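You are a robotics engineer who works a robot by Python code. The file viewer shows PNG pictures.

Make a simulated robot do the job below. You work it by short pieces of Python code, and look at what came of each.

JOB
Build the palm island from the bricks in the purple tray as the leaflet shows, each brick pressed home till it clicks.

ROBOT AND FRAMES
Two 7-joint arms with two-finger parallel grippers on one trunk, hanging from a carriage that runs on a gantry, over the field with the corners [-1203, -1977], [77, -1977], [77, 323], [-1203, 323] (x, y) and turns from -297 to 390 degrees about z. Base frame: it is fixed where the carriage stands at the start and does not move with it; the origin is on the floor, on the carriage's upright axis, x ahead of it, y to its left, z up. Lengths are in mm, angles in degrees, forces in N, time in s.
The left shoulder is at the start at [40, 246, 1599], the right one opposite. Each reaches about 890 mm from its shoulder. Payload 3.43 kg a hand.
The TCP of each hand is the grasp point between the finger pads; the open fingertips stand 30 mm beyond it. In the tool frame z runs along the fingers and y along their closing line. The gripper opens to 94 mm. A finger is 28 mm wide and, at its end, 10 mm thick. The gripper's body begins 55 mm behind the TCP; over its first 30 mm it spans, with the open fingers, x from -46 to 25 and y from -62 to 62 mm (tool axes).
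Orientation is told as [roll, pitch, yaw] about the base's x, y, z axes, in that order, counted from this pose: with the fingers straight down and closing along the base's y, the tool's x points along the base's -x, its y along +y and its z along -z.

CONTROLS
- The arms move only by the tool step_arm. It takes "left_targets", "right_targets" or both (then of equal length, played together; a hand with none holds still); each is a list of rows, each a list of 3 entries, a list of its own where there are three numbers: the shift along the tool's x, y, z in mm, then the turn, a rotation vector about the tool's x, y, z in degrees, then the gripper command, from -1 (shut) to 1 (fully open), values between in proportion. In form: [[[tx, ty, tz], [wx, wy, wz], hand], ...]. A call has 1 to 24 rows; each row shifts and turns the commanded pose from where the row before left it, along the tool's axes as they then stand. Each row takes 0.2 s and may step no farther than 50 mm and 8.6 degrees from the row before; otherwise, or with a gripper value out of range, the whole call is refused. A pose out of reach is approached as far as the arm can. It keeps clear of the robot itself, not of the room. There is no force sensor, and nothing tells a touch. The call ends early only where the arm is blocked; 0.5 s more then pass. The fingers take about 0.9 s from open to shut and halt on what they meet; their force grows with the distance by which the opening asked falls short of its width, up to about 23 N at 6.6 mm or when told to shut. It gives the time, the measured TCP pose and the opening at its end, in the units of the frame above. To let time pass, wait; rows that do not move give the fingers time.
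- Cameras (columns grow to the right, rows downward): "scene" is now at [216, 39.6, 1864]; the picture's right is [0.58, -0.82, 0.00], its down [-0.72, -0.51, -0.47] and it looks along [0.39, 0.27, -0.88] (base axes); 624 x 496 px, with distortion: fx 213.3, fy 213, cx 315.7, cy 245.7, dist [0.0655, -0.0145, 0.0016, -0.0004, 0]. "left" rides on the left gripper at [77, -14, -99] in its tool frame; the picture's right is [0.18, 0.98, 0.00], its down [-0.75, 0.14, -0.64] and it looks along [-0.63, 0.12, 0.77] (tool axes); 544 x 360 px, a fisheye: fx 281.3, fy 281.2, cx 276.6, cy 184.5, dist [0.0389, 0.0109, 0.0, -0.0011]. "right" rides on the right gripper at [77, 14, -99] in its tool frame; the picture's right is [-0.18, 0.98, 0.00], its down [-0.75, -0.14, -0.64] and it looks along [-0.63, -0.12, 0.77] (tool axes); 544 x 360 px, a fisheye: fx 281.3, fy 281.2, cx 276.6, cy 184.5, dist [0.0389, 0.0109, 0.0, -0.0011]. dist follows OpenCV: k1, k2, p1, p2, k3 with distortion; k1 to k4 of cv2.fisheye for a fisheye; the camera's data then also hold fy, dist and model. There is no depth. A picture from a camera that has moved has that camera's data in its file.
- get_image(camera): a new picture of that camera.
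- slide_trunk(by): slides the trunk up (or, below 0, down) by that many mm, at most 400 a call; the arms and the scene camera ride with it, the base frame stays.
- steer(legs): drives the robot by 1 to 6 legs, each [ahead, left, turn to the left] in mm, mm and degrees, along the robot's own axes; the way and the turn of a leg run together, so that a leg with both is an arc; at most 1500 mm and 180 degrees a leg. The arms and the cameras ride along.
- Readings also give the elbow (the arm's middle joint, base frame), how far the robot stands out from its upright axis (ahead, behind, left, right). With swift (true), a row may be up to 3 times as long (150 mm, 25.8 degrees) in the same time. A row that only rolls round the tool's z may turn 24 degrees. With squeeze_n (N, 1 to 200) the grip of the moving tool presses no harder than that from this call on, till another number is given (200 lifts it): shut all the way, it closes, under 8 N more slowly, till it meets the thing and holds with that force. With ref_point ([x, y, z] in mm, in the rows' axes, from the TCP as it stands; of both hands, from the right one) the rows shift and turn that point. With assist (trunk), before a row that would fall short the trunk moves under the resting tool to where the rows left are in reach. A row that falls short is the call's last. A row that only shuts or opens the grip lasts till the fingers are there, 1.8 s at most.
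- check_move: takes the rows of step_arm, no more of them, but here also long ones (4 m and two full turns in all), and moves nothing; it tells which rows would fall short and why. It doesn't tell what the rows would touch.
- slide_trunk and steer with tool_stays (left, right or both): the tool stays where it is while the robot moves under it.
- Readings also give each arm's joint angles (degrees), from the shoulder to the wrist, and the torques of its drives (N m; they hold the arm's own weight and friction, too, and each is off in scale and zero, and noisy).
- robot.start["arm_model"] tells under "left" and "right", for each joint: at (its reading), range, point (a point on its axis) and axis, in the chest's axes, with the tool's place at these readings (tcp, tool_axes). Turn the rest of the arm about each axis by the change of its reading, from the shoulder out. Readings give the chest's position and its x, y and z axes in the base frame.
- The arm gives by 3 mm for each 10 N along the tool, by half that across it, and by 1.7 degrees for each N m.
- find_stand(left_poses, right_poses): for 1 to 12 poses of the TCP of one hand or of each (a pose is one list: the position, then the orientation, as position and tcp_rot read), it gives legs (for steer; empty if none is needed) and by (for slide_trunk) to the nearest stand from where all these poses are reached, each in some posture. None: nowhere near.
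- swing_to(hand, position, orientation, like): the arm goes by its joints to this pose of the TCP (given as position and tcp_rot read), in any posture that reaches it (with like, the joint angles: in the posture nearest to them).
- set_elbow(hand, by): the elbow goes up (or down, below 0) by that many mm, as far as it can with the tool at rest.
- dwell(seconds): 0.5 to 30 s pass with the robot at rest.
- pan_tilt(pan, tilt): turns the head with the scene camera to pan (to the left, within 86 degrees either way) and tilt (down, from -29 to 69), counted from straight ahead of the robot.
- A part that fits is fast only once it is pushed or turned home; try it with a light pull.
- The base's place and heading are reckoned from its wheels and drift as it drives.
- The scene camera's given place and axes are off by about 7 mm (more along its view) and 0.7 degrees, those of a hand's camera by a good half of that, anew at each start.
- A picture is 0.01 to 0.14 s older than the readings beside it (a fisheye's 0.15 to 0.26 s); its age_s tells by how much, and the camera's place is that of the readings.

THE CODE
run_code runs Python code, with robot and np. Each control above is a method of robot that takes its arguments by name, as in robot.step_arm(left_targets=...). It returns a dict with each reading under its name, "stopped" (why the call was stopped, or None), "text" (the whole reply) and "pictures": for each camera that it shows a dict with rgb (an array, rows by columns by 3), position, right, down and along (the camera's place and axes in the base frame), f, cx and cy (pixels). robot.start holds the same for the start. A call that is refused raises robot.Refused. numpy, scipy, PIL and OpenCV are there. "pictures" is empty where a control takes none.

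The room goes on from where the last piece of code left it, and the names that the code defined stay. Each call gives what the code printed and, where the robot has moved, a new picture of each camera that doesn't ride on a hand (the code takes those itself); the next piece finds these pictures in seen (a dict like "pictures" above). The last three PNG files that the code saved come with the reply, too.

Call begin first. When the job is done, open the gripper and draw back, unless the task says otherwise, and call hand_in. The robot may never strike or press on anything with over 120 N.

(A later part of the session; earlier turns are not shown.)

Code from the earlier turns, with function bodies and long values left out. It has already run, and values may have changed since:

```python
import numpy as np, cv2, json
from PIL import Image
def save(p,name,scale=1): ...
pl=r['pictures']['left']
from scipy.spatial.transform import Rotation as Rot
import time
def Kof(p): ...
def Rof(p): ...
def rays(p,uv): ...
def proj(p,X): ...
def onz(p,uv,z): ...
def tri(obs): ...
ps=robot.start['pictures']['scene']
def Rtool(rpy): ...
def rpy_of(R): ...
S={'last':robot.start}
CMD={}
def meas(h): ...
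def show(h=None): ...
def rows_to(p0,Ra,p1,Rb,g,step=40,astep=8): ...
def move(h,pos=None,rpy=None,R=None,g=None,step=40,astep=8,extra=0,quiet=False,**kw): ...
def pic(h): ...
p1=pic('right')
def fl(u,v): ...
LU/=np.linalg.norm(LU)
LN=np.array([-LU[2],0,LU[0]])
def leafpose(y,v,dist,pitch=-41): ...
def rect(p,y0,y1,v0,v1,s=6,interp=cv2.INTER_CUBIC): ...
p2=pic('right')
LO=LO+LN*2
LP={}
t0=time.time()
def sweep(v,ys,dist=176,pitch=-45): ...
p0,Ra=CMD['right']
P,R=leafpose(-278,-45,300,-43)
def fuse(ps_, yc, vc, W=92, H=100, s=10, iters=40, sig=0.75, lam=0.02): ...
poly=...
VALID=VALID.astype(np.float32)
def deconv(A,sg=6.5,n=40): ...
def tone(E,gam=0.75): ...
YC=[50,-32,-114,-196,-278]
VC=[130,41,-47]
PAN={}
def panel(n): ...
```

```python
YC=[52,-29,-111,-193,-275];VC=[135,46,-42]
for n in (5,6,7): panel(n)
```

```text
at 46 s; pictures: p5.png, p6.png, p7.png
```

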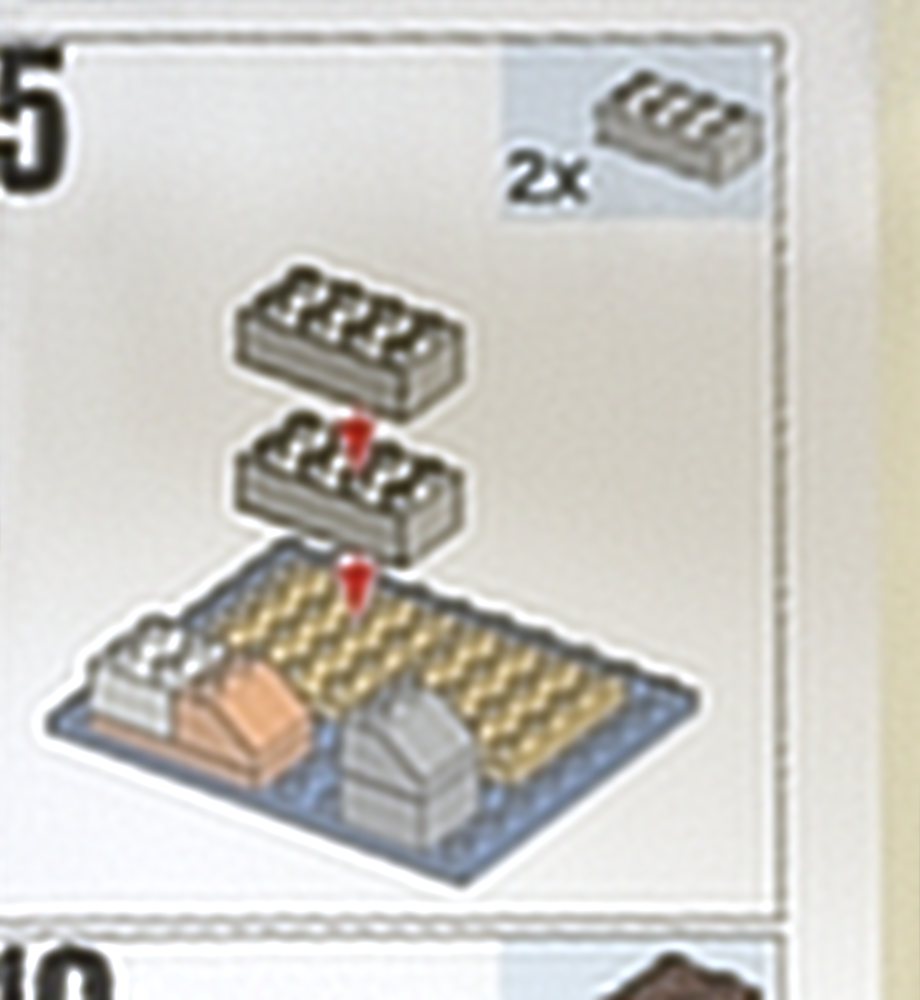

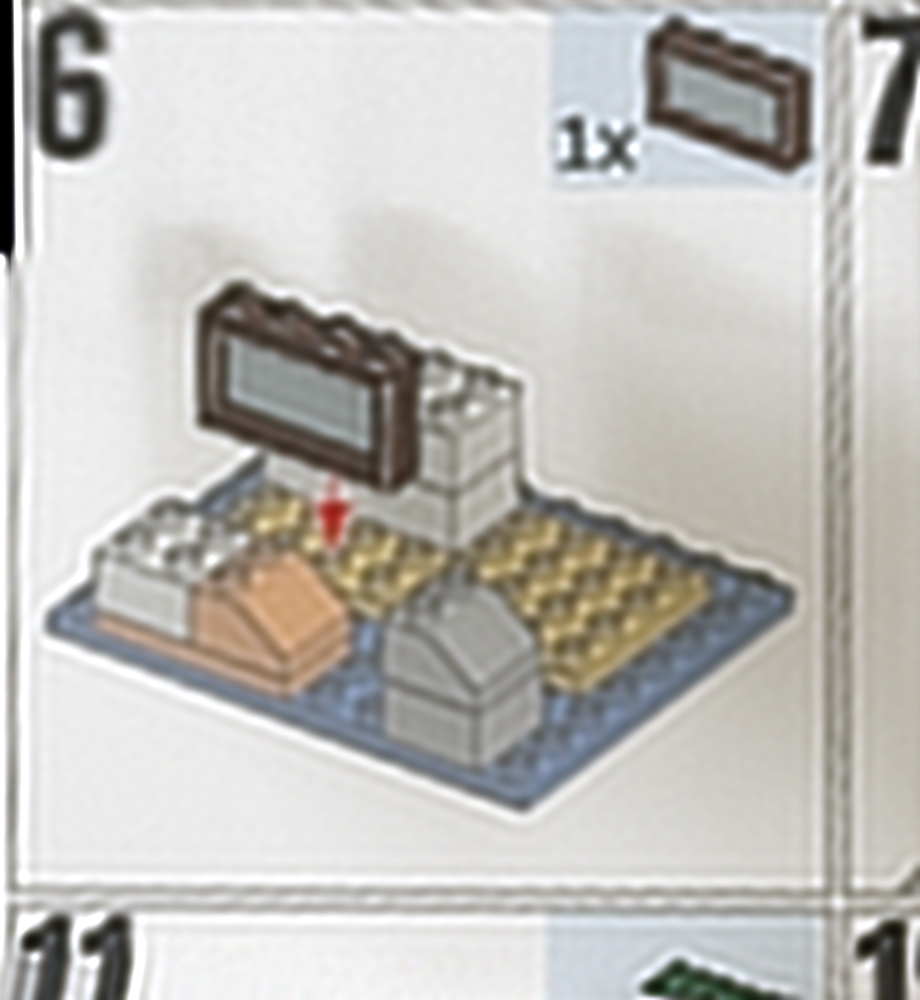

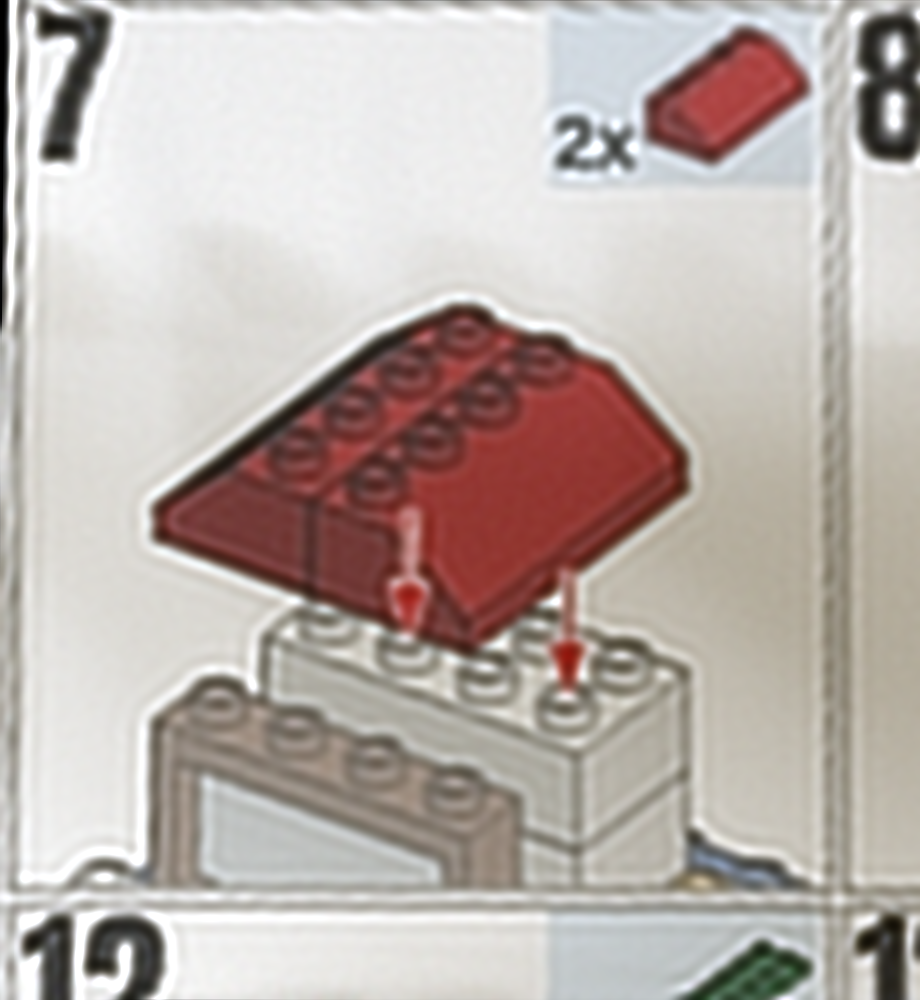

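```python
for n in (8,9,10): panel(n)
```

```text
at 46 s; pictures: p8.png, p9.png, p10.png
```

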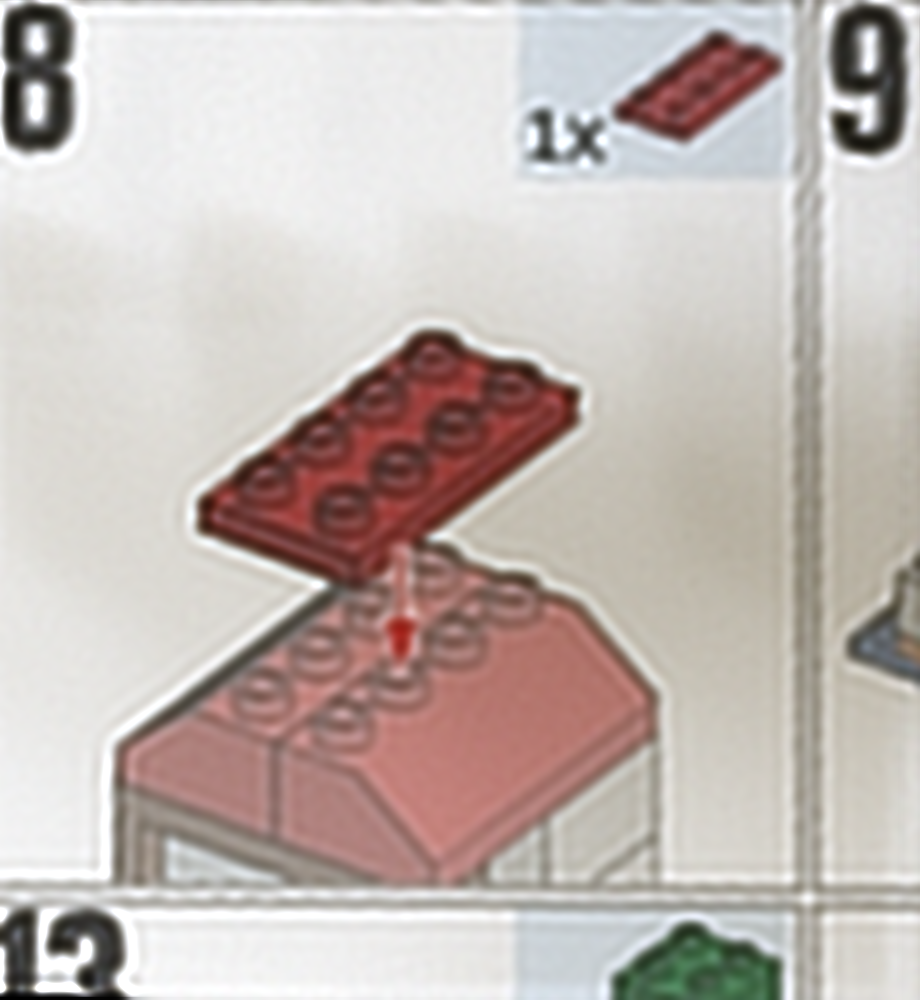

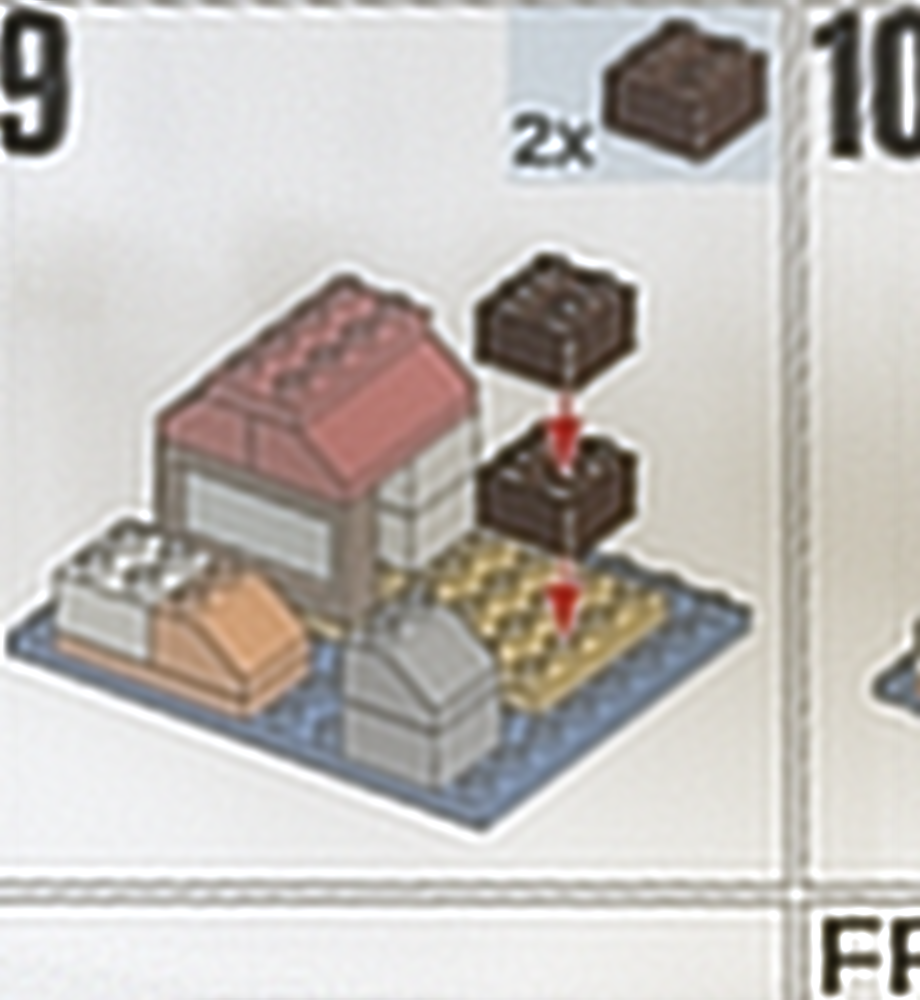

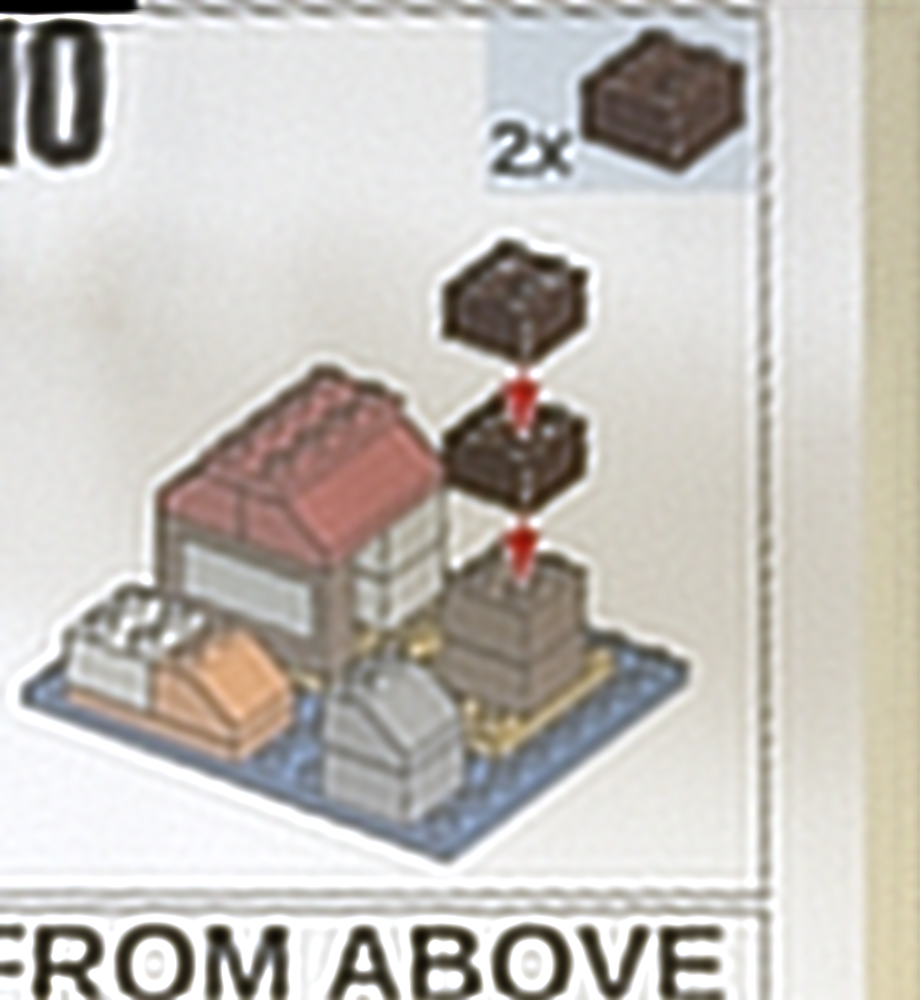

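```python
for n in (11,12,13): panel(n)
```

```text
at 46 s; pictures: p11.png, p12.png, p13.png
```

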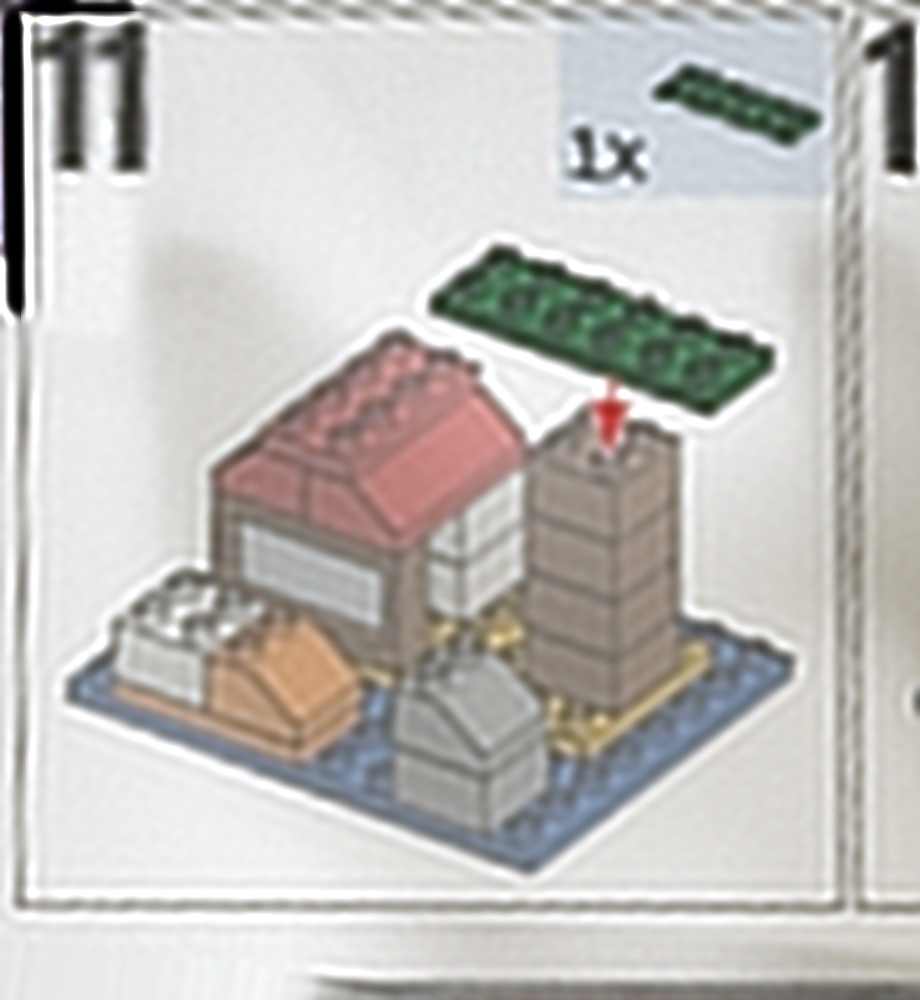

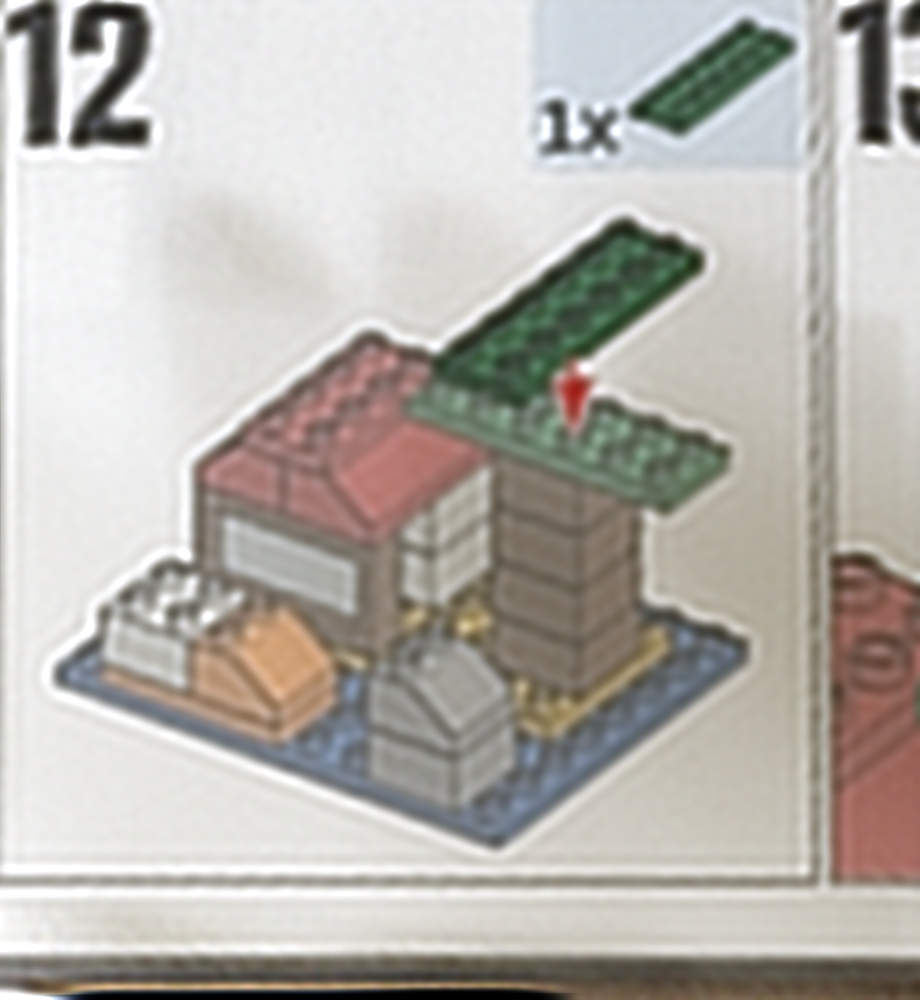

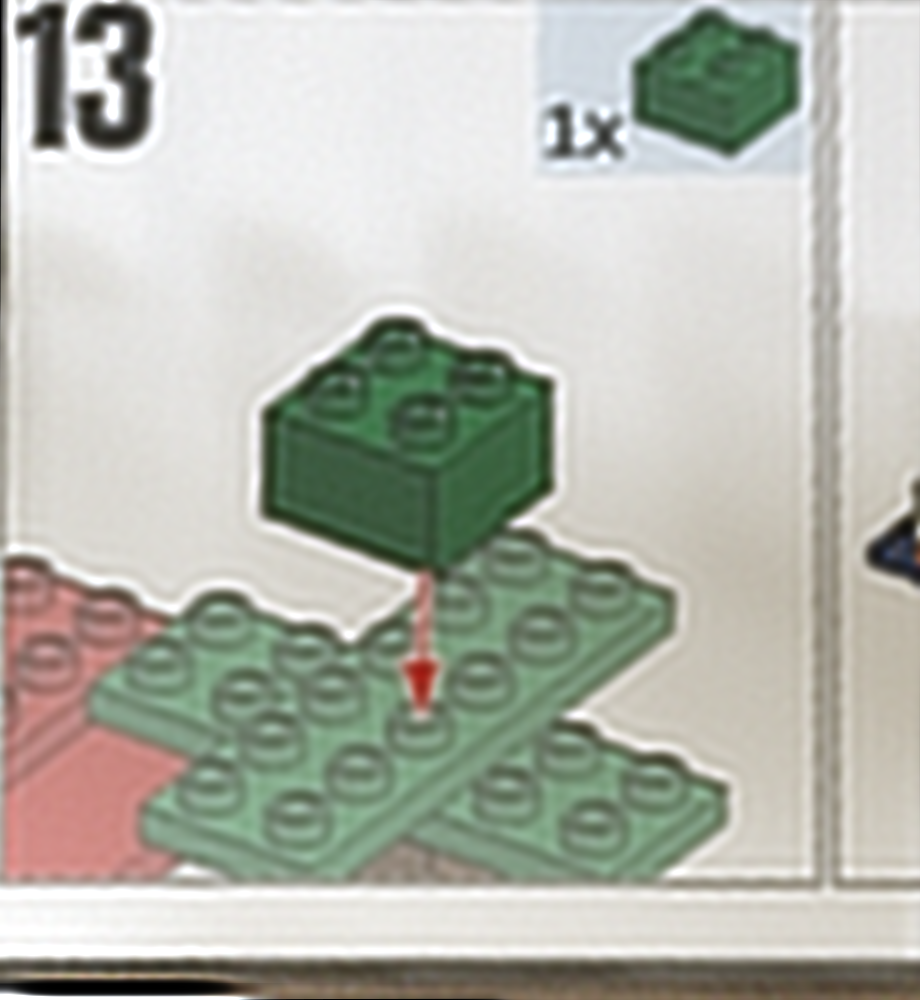

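```python
for n in (1,14,15): panel(n)
```

```text
at 46 s; pictures: p1.png, p14.png, p15.png
```

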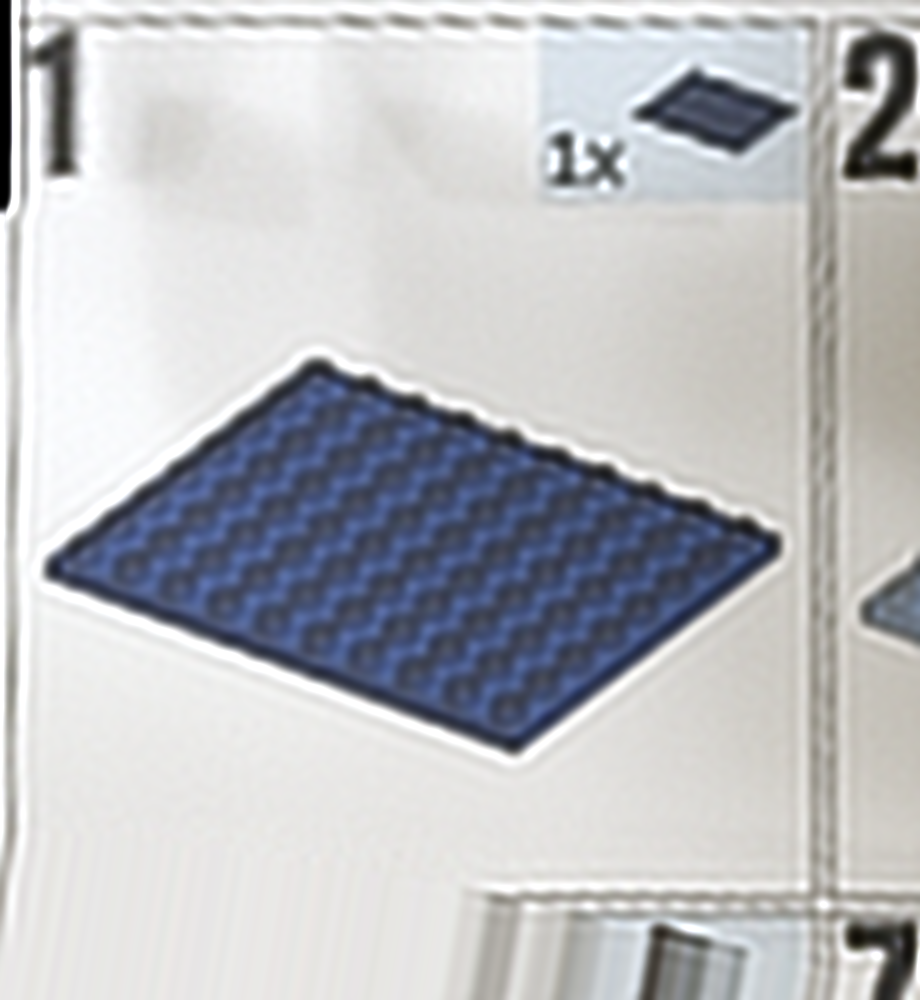

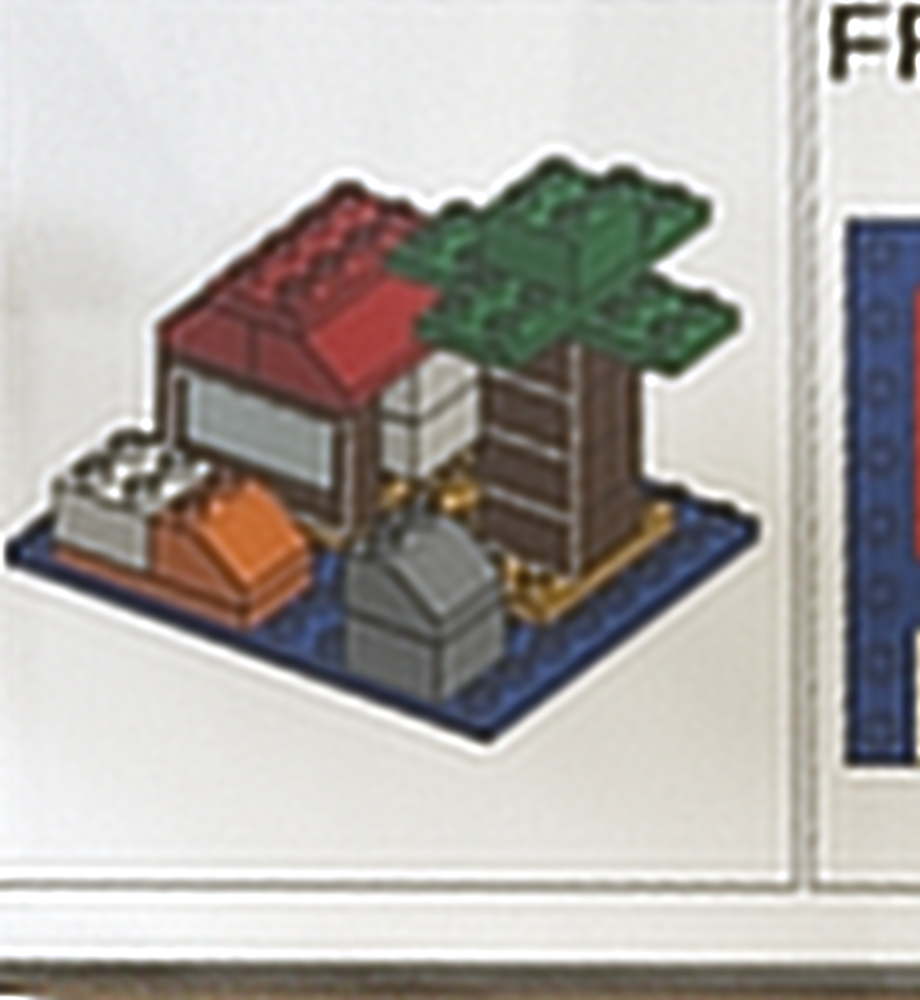

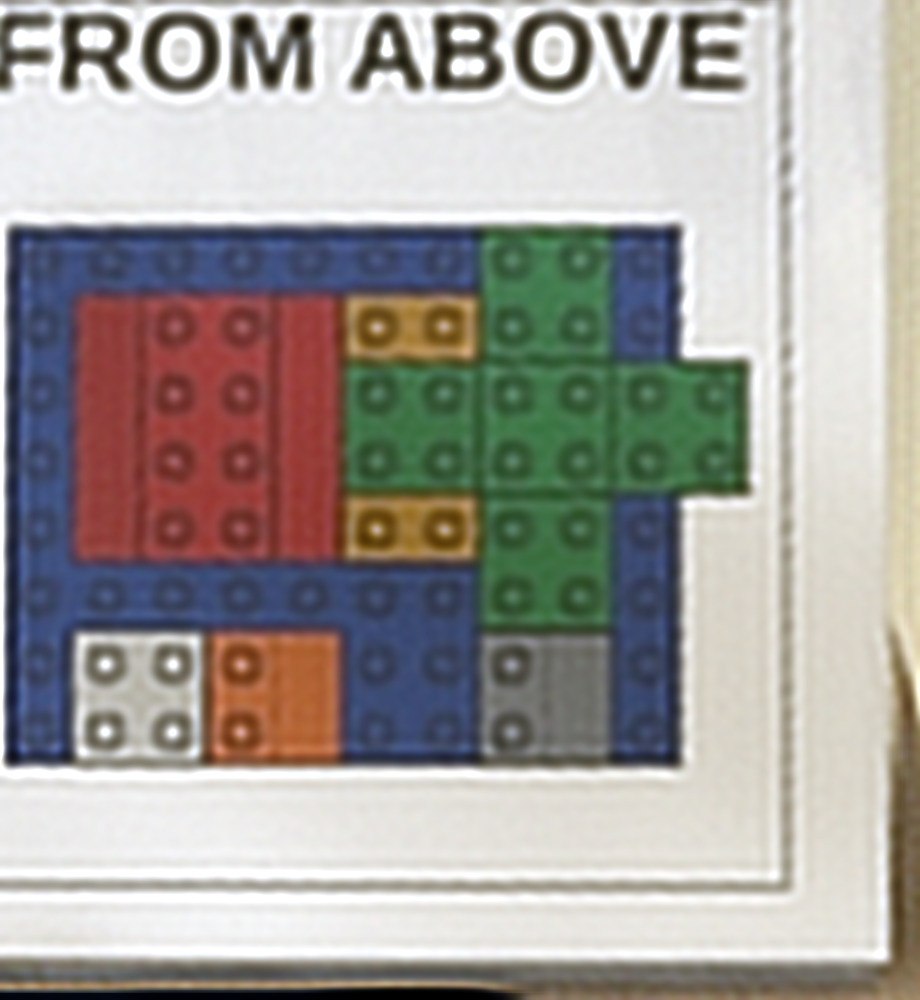

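```python
def topdown(p,x0,x1,y0,y1,z,s=2,grid=0):
    # image: up = +x, left = +y
    xs=np.arange(x1,x0,-1/s); ys=np.arange(y1,y0,-1/s)
    Y,X=np.meshgrid(ys,xs); P=np.c_[X.ravel(),Y.ravel(),np.full(X.size,z)]
    uv=proj(p,P).reshape(*X.shape,2).astype(np.float32)
    im=cv2.remap(p['rgb'],uv[...,0],uv[...,1],cv2.INTER_CUBIC).copy()
    if grid:
        for x in range(int(np.ceil(x0/grid))*grid,int(x1),grid):
            r=int((x1-x)*s); cv2.line(im,(0,r),(12,r),(255,255,0),1); cv2.putText(im,str(x),(14,r+4),0,0.45,(255,255,0),1)
        for y in range(int(np.ceil(y0/grid))*grid,int(y1),grid):
            c=int((y1-y)*s); cv2.line(im,(c,0),(c,12),(255,255,0),1); cv2.putText(im,str(y),(c-12,26),0,0.45,(255,255,0),1)
    return im
move('right',[450,-200,1200],[0,0,0])
move('left',[480,560,1080],[0,0,0],extra=2)
pa=pic('left'); save(pa,'l.png',2)
save(topdown(pa,400,880,200,920,815,1.8,50),'a.png')
save(topdown(pic('scene'),400,880,200,920,815,1.8,50),'b.png')
```

```text
right [450.1, -200.0, 1201.6] [-0.3, -0.1, 0.1] w 94.2 q [70.3, 39.9, -86.5, 100.0, -83.5, -16.7, 148.5] t 49.9 stopped None
left [479.0, 559.2, 1081.9] [0.0, -0.1, 0.0] w 93.9 q [22.0, 15.2, 32.8, 62.2, -3.2, -88.8, -32.6] t 51.6 stopped None
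at 52 s; pictures: scene, l.png, a.png, b.png
```

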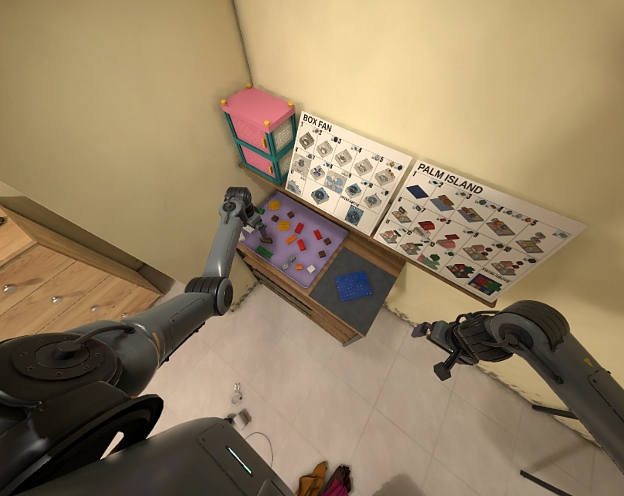

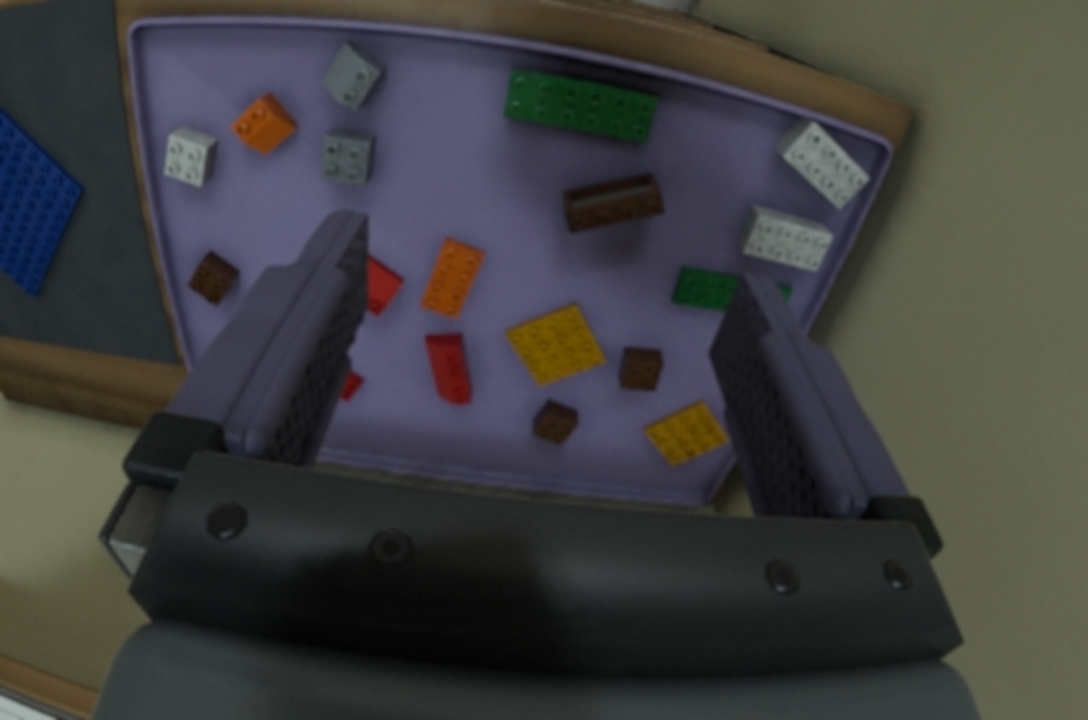

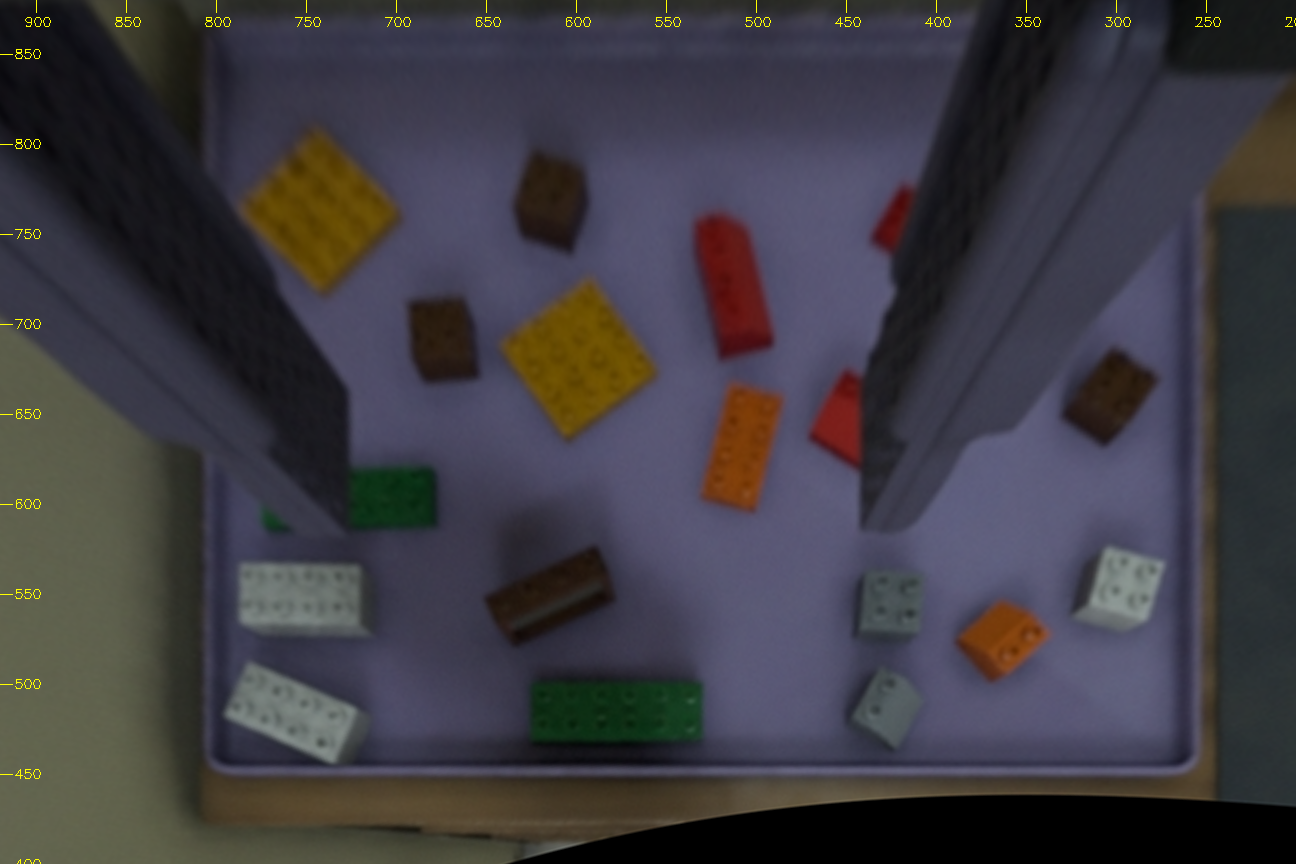

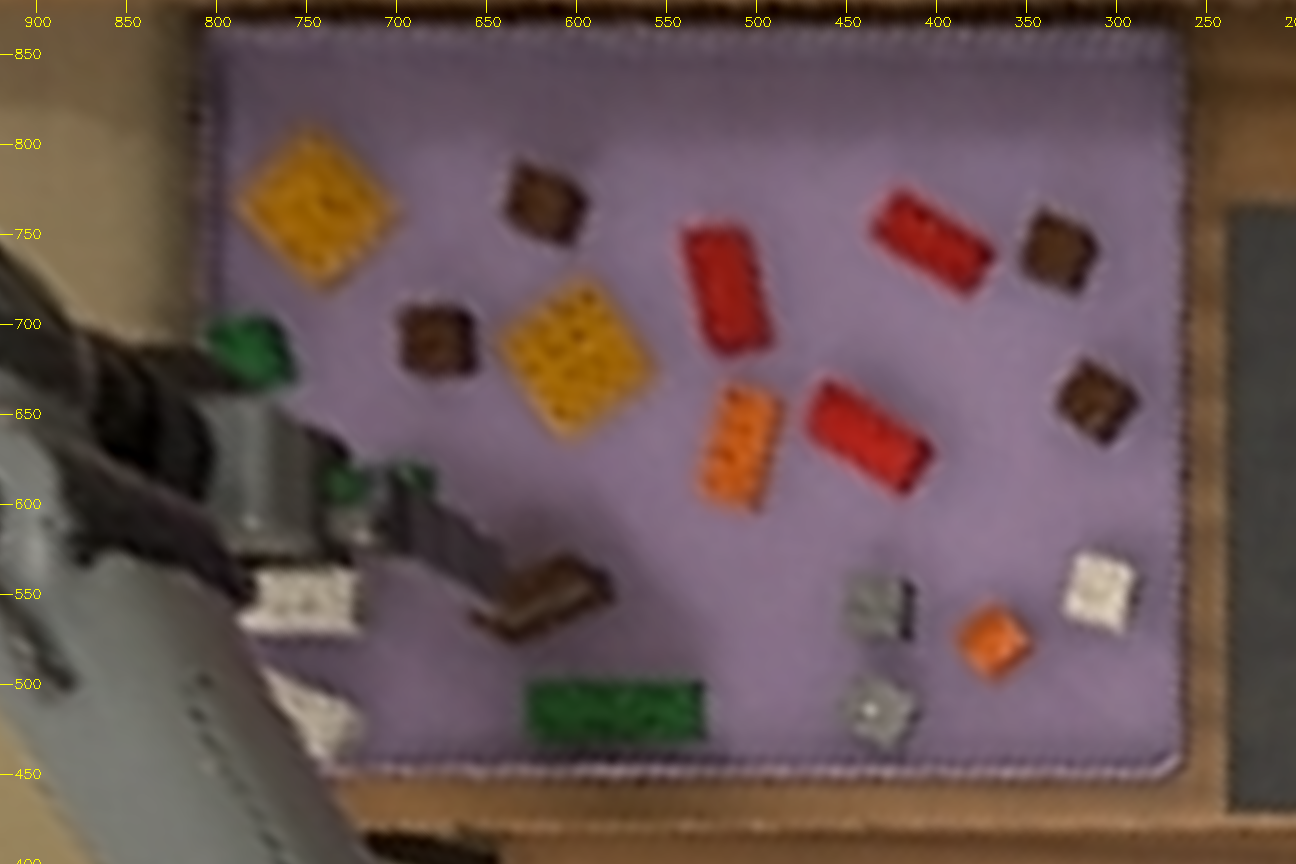

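```python
print(onz(ps,np.array([(532,749),(620,735),(635,712),(1015,795),(1300,1020),(435,700),(405,738)])/2.5,0))
print(onz(pl,np.array([(750,70),(765,5),(700,60)])/2,0))
for h in ('left','right'):
    pass
move('left',[380,420,1300],[0,0,0])
r=robot.swing_to(hand='right',position=[400,-200,1300],orientation=[0,0,0],like=[14.7,0,-20,110,0,-100,20]); S['last']=r; CMD['right']=meas('right'); show()
```

```text
[[   96.7  1038.3     0. ]
 [  301.4   826.7     0. ]
 [  392.1   841.6     0. ]
 [  913.3  -381.9     0. ]
 [  818.6 -1222.1     0. ]
 [   25.   1451.3     0. ]
 [ -117.2  1418.6     0. ]]
[[413.6 845.    0. ]
 [271.1 834.    0. ]
 [422.5 733.4   0. ]]
left [381.4, 419.3, 1298.3] [0.0, -0.1, 0.1] w 93.9 q [92.4, 77.8, -98.9, 115.8, -83.9, -2.4, 127.9] t 56.4 stopped None
left [381.6, 419.6, 1298.3] [0.0, -0.1, 0.0] w 93.9 q [92.7, 77.8, -99.3, 115.7, -83.7, -2.4, 127.8] t 58.5 stopped None
right [399.1, -200.9, 1300.0] [0.0, 0.0, 0.0] w 94.2 q [109.1, 40.7, -120.5, 121.8, -67.5, 3.3, 167.9] t 58.5 stopped None
at 58 s; pictures: scene
```

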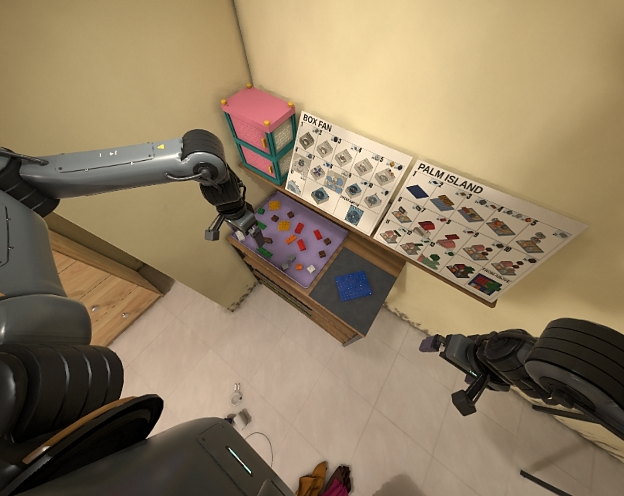

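```python
from scipy.optimize import least_squares
AM=robot.start['arm_model']
def fk(h,q):
    m=AM[h]; R=np.eye(3); t=np.zeros(3); P=[]
    for i in range(7):
        a=np.array(m['axis'][i]);a=a/np.linalg.norm(a);p=np.array(m['point'][i])
        P.append(R@p+t)
        Ri=Rot.from_rotvec(a*np.radians(q[i]-m['at'][i])).as_matrix()
        t=R@(p-Ri@p)+t; R=R@Ri
    return R@np.array(m['tcp'])+t, R@np.array(m['tool_axes']).T, np.array(P)
def chest():
    r=S['last']; return np.array(r['chest position']),np.array(r['chest axes']).T
def fkw(h,q=None):
    c,A=chest(); q=S['last'][h+'_joint angles'] if q is None else q
    t,R,P=fk(h,q); return c+A@t,A@R,c+P@A.T
for h in('left','right'):
    t,R,P=fkw(h);print(t,rpy_of(R),S['last'][h+'_elbow'],P[3])
def ik(h,pos,R,c,hd,q0,w=0.02):
    A=Rot.from_euler('z',hd,degrees=True).as_matrix()
    pc=A.T@(np.array(pos)-c);Rc=A.T@R; rg=np.array(AM[h]['range']);q0=np.array(q0,float)
    def f(q):
        t,Rr,_=fk(h,q); return np.r_[t-pc,Rot.from_matrix(Rc.T@Rr).as_rotvec()*200,w*(q-q0)]
    s=least_squares(f,np.clip(q0,rg[:,0]+1,rg[:,1]-1),bounds=(rg[:,0]+.5,rg[:,1]-.5))
    return s.x,np.linalg.norm(s.fun[:6]),c+fk(h,s.x)[2]@A.T
q0=[20,10,0,90,0,-100,0]
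for c,hd in [((60,230,1300),-15),((77,200,1280),0),((77,250,1280),-25)]:
    print(c,hd)
    for pos in [(762,742,840),(762,742,875),(480,750,840),(480,750,950),(480,420,950),(770,615,840),(660,60,860),(560,100,980),(520,60,950)]:
        q,e,P=ik('left',pos,Rtool([0,0,0]),np.array(c),hd,q0);print(pos,q,round(e,1),'elbow',P[3])
```

```text
[ 381.8  420.8 1297.3] [ 0.  -0.1  0.1] [140.3, 569.4, 1598.3] [ 142.6  571.8 1597.5]
[ 400.2 -198.7 1297.9] [ 0.   0.1 -0. ] [304.0, -448.1, 1672.4] [ 305.1 -445.9 1672.3]
(60, 230, 1300) -15
(762, 742, 840) [ 55.5  35.   21.5  10.3  -0.  -70.7 -25.3] 10.3 elbow [ 446.6  592.4 1170.4]
(762, 742, 875) [ 58.1  35.9  19.9  11.3  -0.6 -75.8 -24.8] 1.0 elbow [ 450.9  594.9 1183.1]
(480, 750, 840) [   5.1    5.6   59.5   97.3   -5.9 -104.8  -38.9] 0.0 elbow [221.6 503.8 968.2]
(480, 750, 950) [   5.3    8.2   57.3  110.6    0.  -114.5  -42.6] 24.0 elbow [227.2 517.2 971.4]
(480, 420, 950) [ -10.    -1.4    8.1  131.8    0.  -114.5    6.7] 29.0 elbow [133.6 460.9 961. ]
(770, 615, 840) [ 43.4  21.9  21.   37.2  -4.5 -84.7 -10.4] 0.0 elbow [ 424.   528.7 1094.4]
(660, 60, 860) [ 47.3 -19.1 -15.8  35.8  11.  -85.9  28.7] 0.0 elbow [ 376.3  276.8 1106.7]
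(560, 100, 980) [  26.9  -13.   -23.8   88.2    0.  -114.5   41.9] 14.9 elbow [ 307.3  327.2 1021.1]
(520, 60, 950) [  26.5  -13.6  -33.6   84.9    9.9 -114.5   41.7] 0.0 elbow [ 300.   321.  1020.4]
(77, 200, 1280) 0
(762, 742, 840) [ 62.4  22.1  11.1  10.2   0.  -68.  -24.6] 37.3 elbow [ 407.4  579.4 1162.9]
(762, 742, 875) [ 65.4  22.6  10.   10.3   0.  -72.2 -24.6] 28.8 elbow [ 412.2  581.6 1178.5]
(480, 750, 840) [  12.7    8.4   41.9   90.9   -8.5 -106.1  -34.4] 0.0 elbow [212.5 516.2 961. ]
(480, 750, 950) [  13.6   11.1   38.6  103.4   -0.  -114.5  -39.9] 26.9 elbow [218.1 530.8 966.3]
(480, 420, 950) [  -2.5    0.2   -4.1  126.7    0.  -114.5    4.1] 39.3 elbow [133.5 445.  940.1]
(770, 615, 840) [ 63.4  13.    6.4  10.3   0.  -72.1 -14.5] 12.3 elbow [ 425.3  525.9 1160.2]
(660, 60, 860) [ 53.4 -22.5 -26.6  28.8 -42.5 -76.2  75.8] 23.5 elbow [ 380.7  303.6 1119. ]
(560, 100, 980) [  29.6  -21.1  -32.4   81.7    0.  -114.5   38. ] 14.1 elbow [ 293.2  308.6 1023.5]
(520, 60, 950) [  26.6  -22.5  -39.4   80.4    2.7 -114.5   42. ] 0.6 elbow [ 275.3  298.2 1017.6]
(77, 250, 1280) -25
(762, 742, 840) [ 29.   33.3  45.   48.2  -7.6 -91.2 -21.1] 0.0 elbow [ 440.3  577.7 1053.5]
(762, 742, 875) [ 29.2  32.8  45.3  54.1  -6.4 -96.9 -22.4] 0.0 elbow [ 440.6  575.4 1052.6]
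(480, 750, 840) [   0.8    1.7   73.6  107.1   -1.  -108.9  -47.6] 0.0 elbow [246.7 486.7 942.4]
(480, 750, 950) [   0.8    2.8   73.2  120.9    0.  -114.5  -48.2] 37.9 elbow [249.6 492.5 943.2]
(480, 420, 950) [ -19.3   -5.8   16.1  143.1    0.  -114.5    7.8] 34.1 elbow [130.9 468.3 951.1]
(770, 615, 840) [ 26.5  21.2  36.5  63.9  -2.4 -97.4 -14.1] 0.0 elbow [ 421.8  515.3 1014.5]
(660, 60, 860) [ 37.  -10.4 -16.9  59.4  15.5 -97.8  29.3] 0.0 elbow [ 390.1  298.2 1033.1]
(560, 100, 980) [  20.6   -7.7  -19.7  101.4    0.  -114.5   46.1] 36.9 elbow [325.1 344.2 977.3]
(520, 60, 950) [  20.   -10.2  -25.8   97.     0.  -114.5   52.6] 20.9 elbow [313.2 330.8 978.6]
at 58 s; pictures: none, as the robot has not moved
```

```python
def swing(h,pos,rpy,like):
    r=robot.swing_to(hand=h,position=[float(x) for x in pos],orientation=[float(x) for x in rpy],like=[float(x) for x in like]); S['last']=r; CMD[h]=meas(h); show(h)
swing('right',[380,-200,1100],[0,0,0],[5,0,-10,105,0,-100,10])
swing('left',[330,370,1100],[0,0,0],[-10,0,20,110,0,-100,-20])
r=robot.steer(legs=[[60,230,0],[0,0,-25]]); S['last']=r; print(r['text'])
for h in CMD: CMD[h]=meas(h)
```

```text
right [380.0, -201.4, 1100.2] [0.0, -0.1, 0.2] w 94.2 q [-8.2, 2.3, -9.4, 108.3, 5.3, -99.8, 4.2] t 63.6 stopped None
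left [330.5, 369.9, 1099.3] [-0.1, -0.2, 0.0] w 93.9 q [-11.8, -6.0, 23.8, 112.6, -3.0, -99.4, -21.6] t 68.5 stopped None
time: 71.7
left_position: [514.7, 429.1, 1099.6]
left_tcp_rot: [0.0, 0.0, -24.7]
left_gripper_width: 93.9
left_joint angles: [-11.8, -5.8, 23.7, 112.6, -3.0, -99.4, -21.5]
left_joint torques: [6.03, 1.59, 0.16, 9.07, -0.09, 0.01, -0.05]
left_elbow: [153.5, 437.4, 1261.0]
right_position: [321.6, -109.9, 1099.7]
right_tcp_rot: [0.0, -0.1, -24.8]
right_gripper_width: 94.2
right_joint angles: [-8.1, 2.1, -9.2, 108.3, 4.0, -99.9, 5.7]
right_joint torques: [10.76, -1.59, 0.2, 9.74, -0.23, 0.16, 0.01]
right_elbow: [-22.9, -13.7, 1256.6]
trunk travel left (down, up): [-751.0, 30.0]
robot x, y, heading: [57.6, 229.8, -24.6]
stands out: [426.0, 94.0, 432.0, 309.0]
chest position: [60.4, 229.2, 1597.7]
chest axes: [[0.9093, -0.4162, 0.0], [0.4162, 0.9093, 0.0001], [0.0, -0.0001, 1.0]]
head pan, tilt: [35.3, 61.7]
at 72 s; pictures: scene
```

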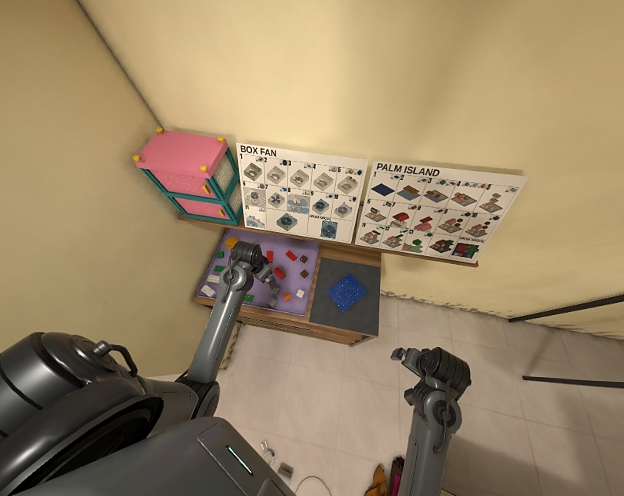

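```python
def trunk(by,**kw):
    c0=chest()[0][2]
    r=robot.slide_trunk(by=float(by),**kw); S['last']=r
    if r['stopped']: print('STOPPED',r['stopped'])
    for h in CMD: CMD[h]=meas(h)
    print('trunk',r['chest position'])
trunk(-160); show()
def lookR(h,cam,target,roll=0,off=0):
    pass
Rr=Rtool([0,-45,55])
print(robot.check_move(right_targets=rows_to(*CMD['right'],np.array([420,-30,1000.]),Rr,1))['text'])
move('right',[420,-30,1000],R=Rr,extra=2)
pb=pic('right'); Image.fromarray(pb['rgb'][::-1,::-1]).resize((1088,720),Image.LANCZOS).save('r.png')
psc=pic('scene'); save(psc,'s.png',2.5)
```

```text
trunk [60.9, 227.9, 1438.7]
left [514.4, 427.7, 940.2] [0.0, 0.0, -24.7] w 93.9 q [-11.8, -5.9, 23.8, 112.7, -3.3, -99.4, -21.3] t 74.2 stopped None
right [322.4, -111.1, 941.2] [-0.1, 0.0, -24.8] w 94.2 q [-8.1, 2.1, -9.2, 108.3, 4.0, -99.9, 5.7] t 74.2 stopped None
right hand would fall short: row 4, 6, 7, 8, 9, 10, 11, 12 (row 4: the arm would meet the robot's body; short by 8.0 mm and 6.0 degrees; another posture of the arm reaches the last pose; with assist the robot looks for a place from which the rows are in reach)
right [347.4, -88.2, 957.6] [6.4, -11.5, -4.9] w 94.2 q [-11.2, -11.3, 1.4, 112.0, -5.6, -92.4, -19.1] t 75.3 stopped None
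at 75 s; pictures: scene, r.png, s.png
```

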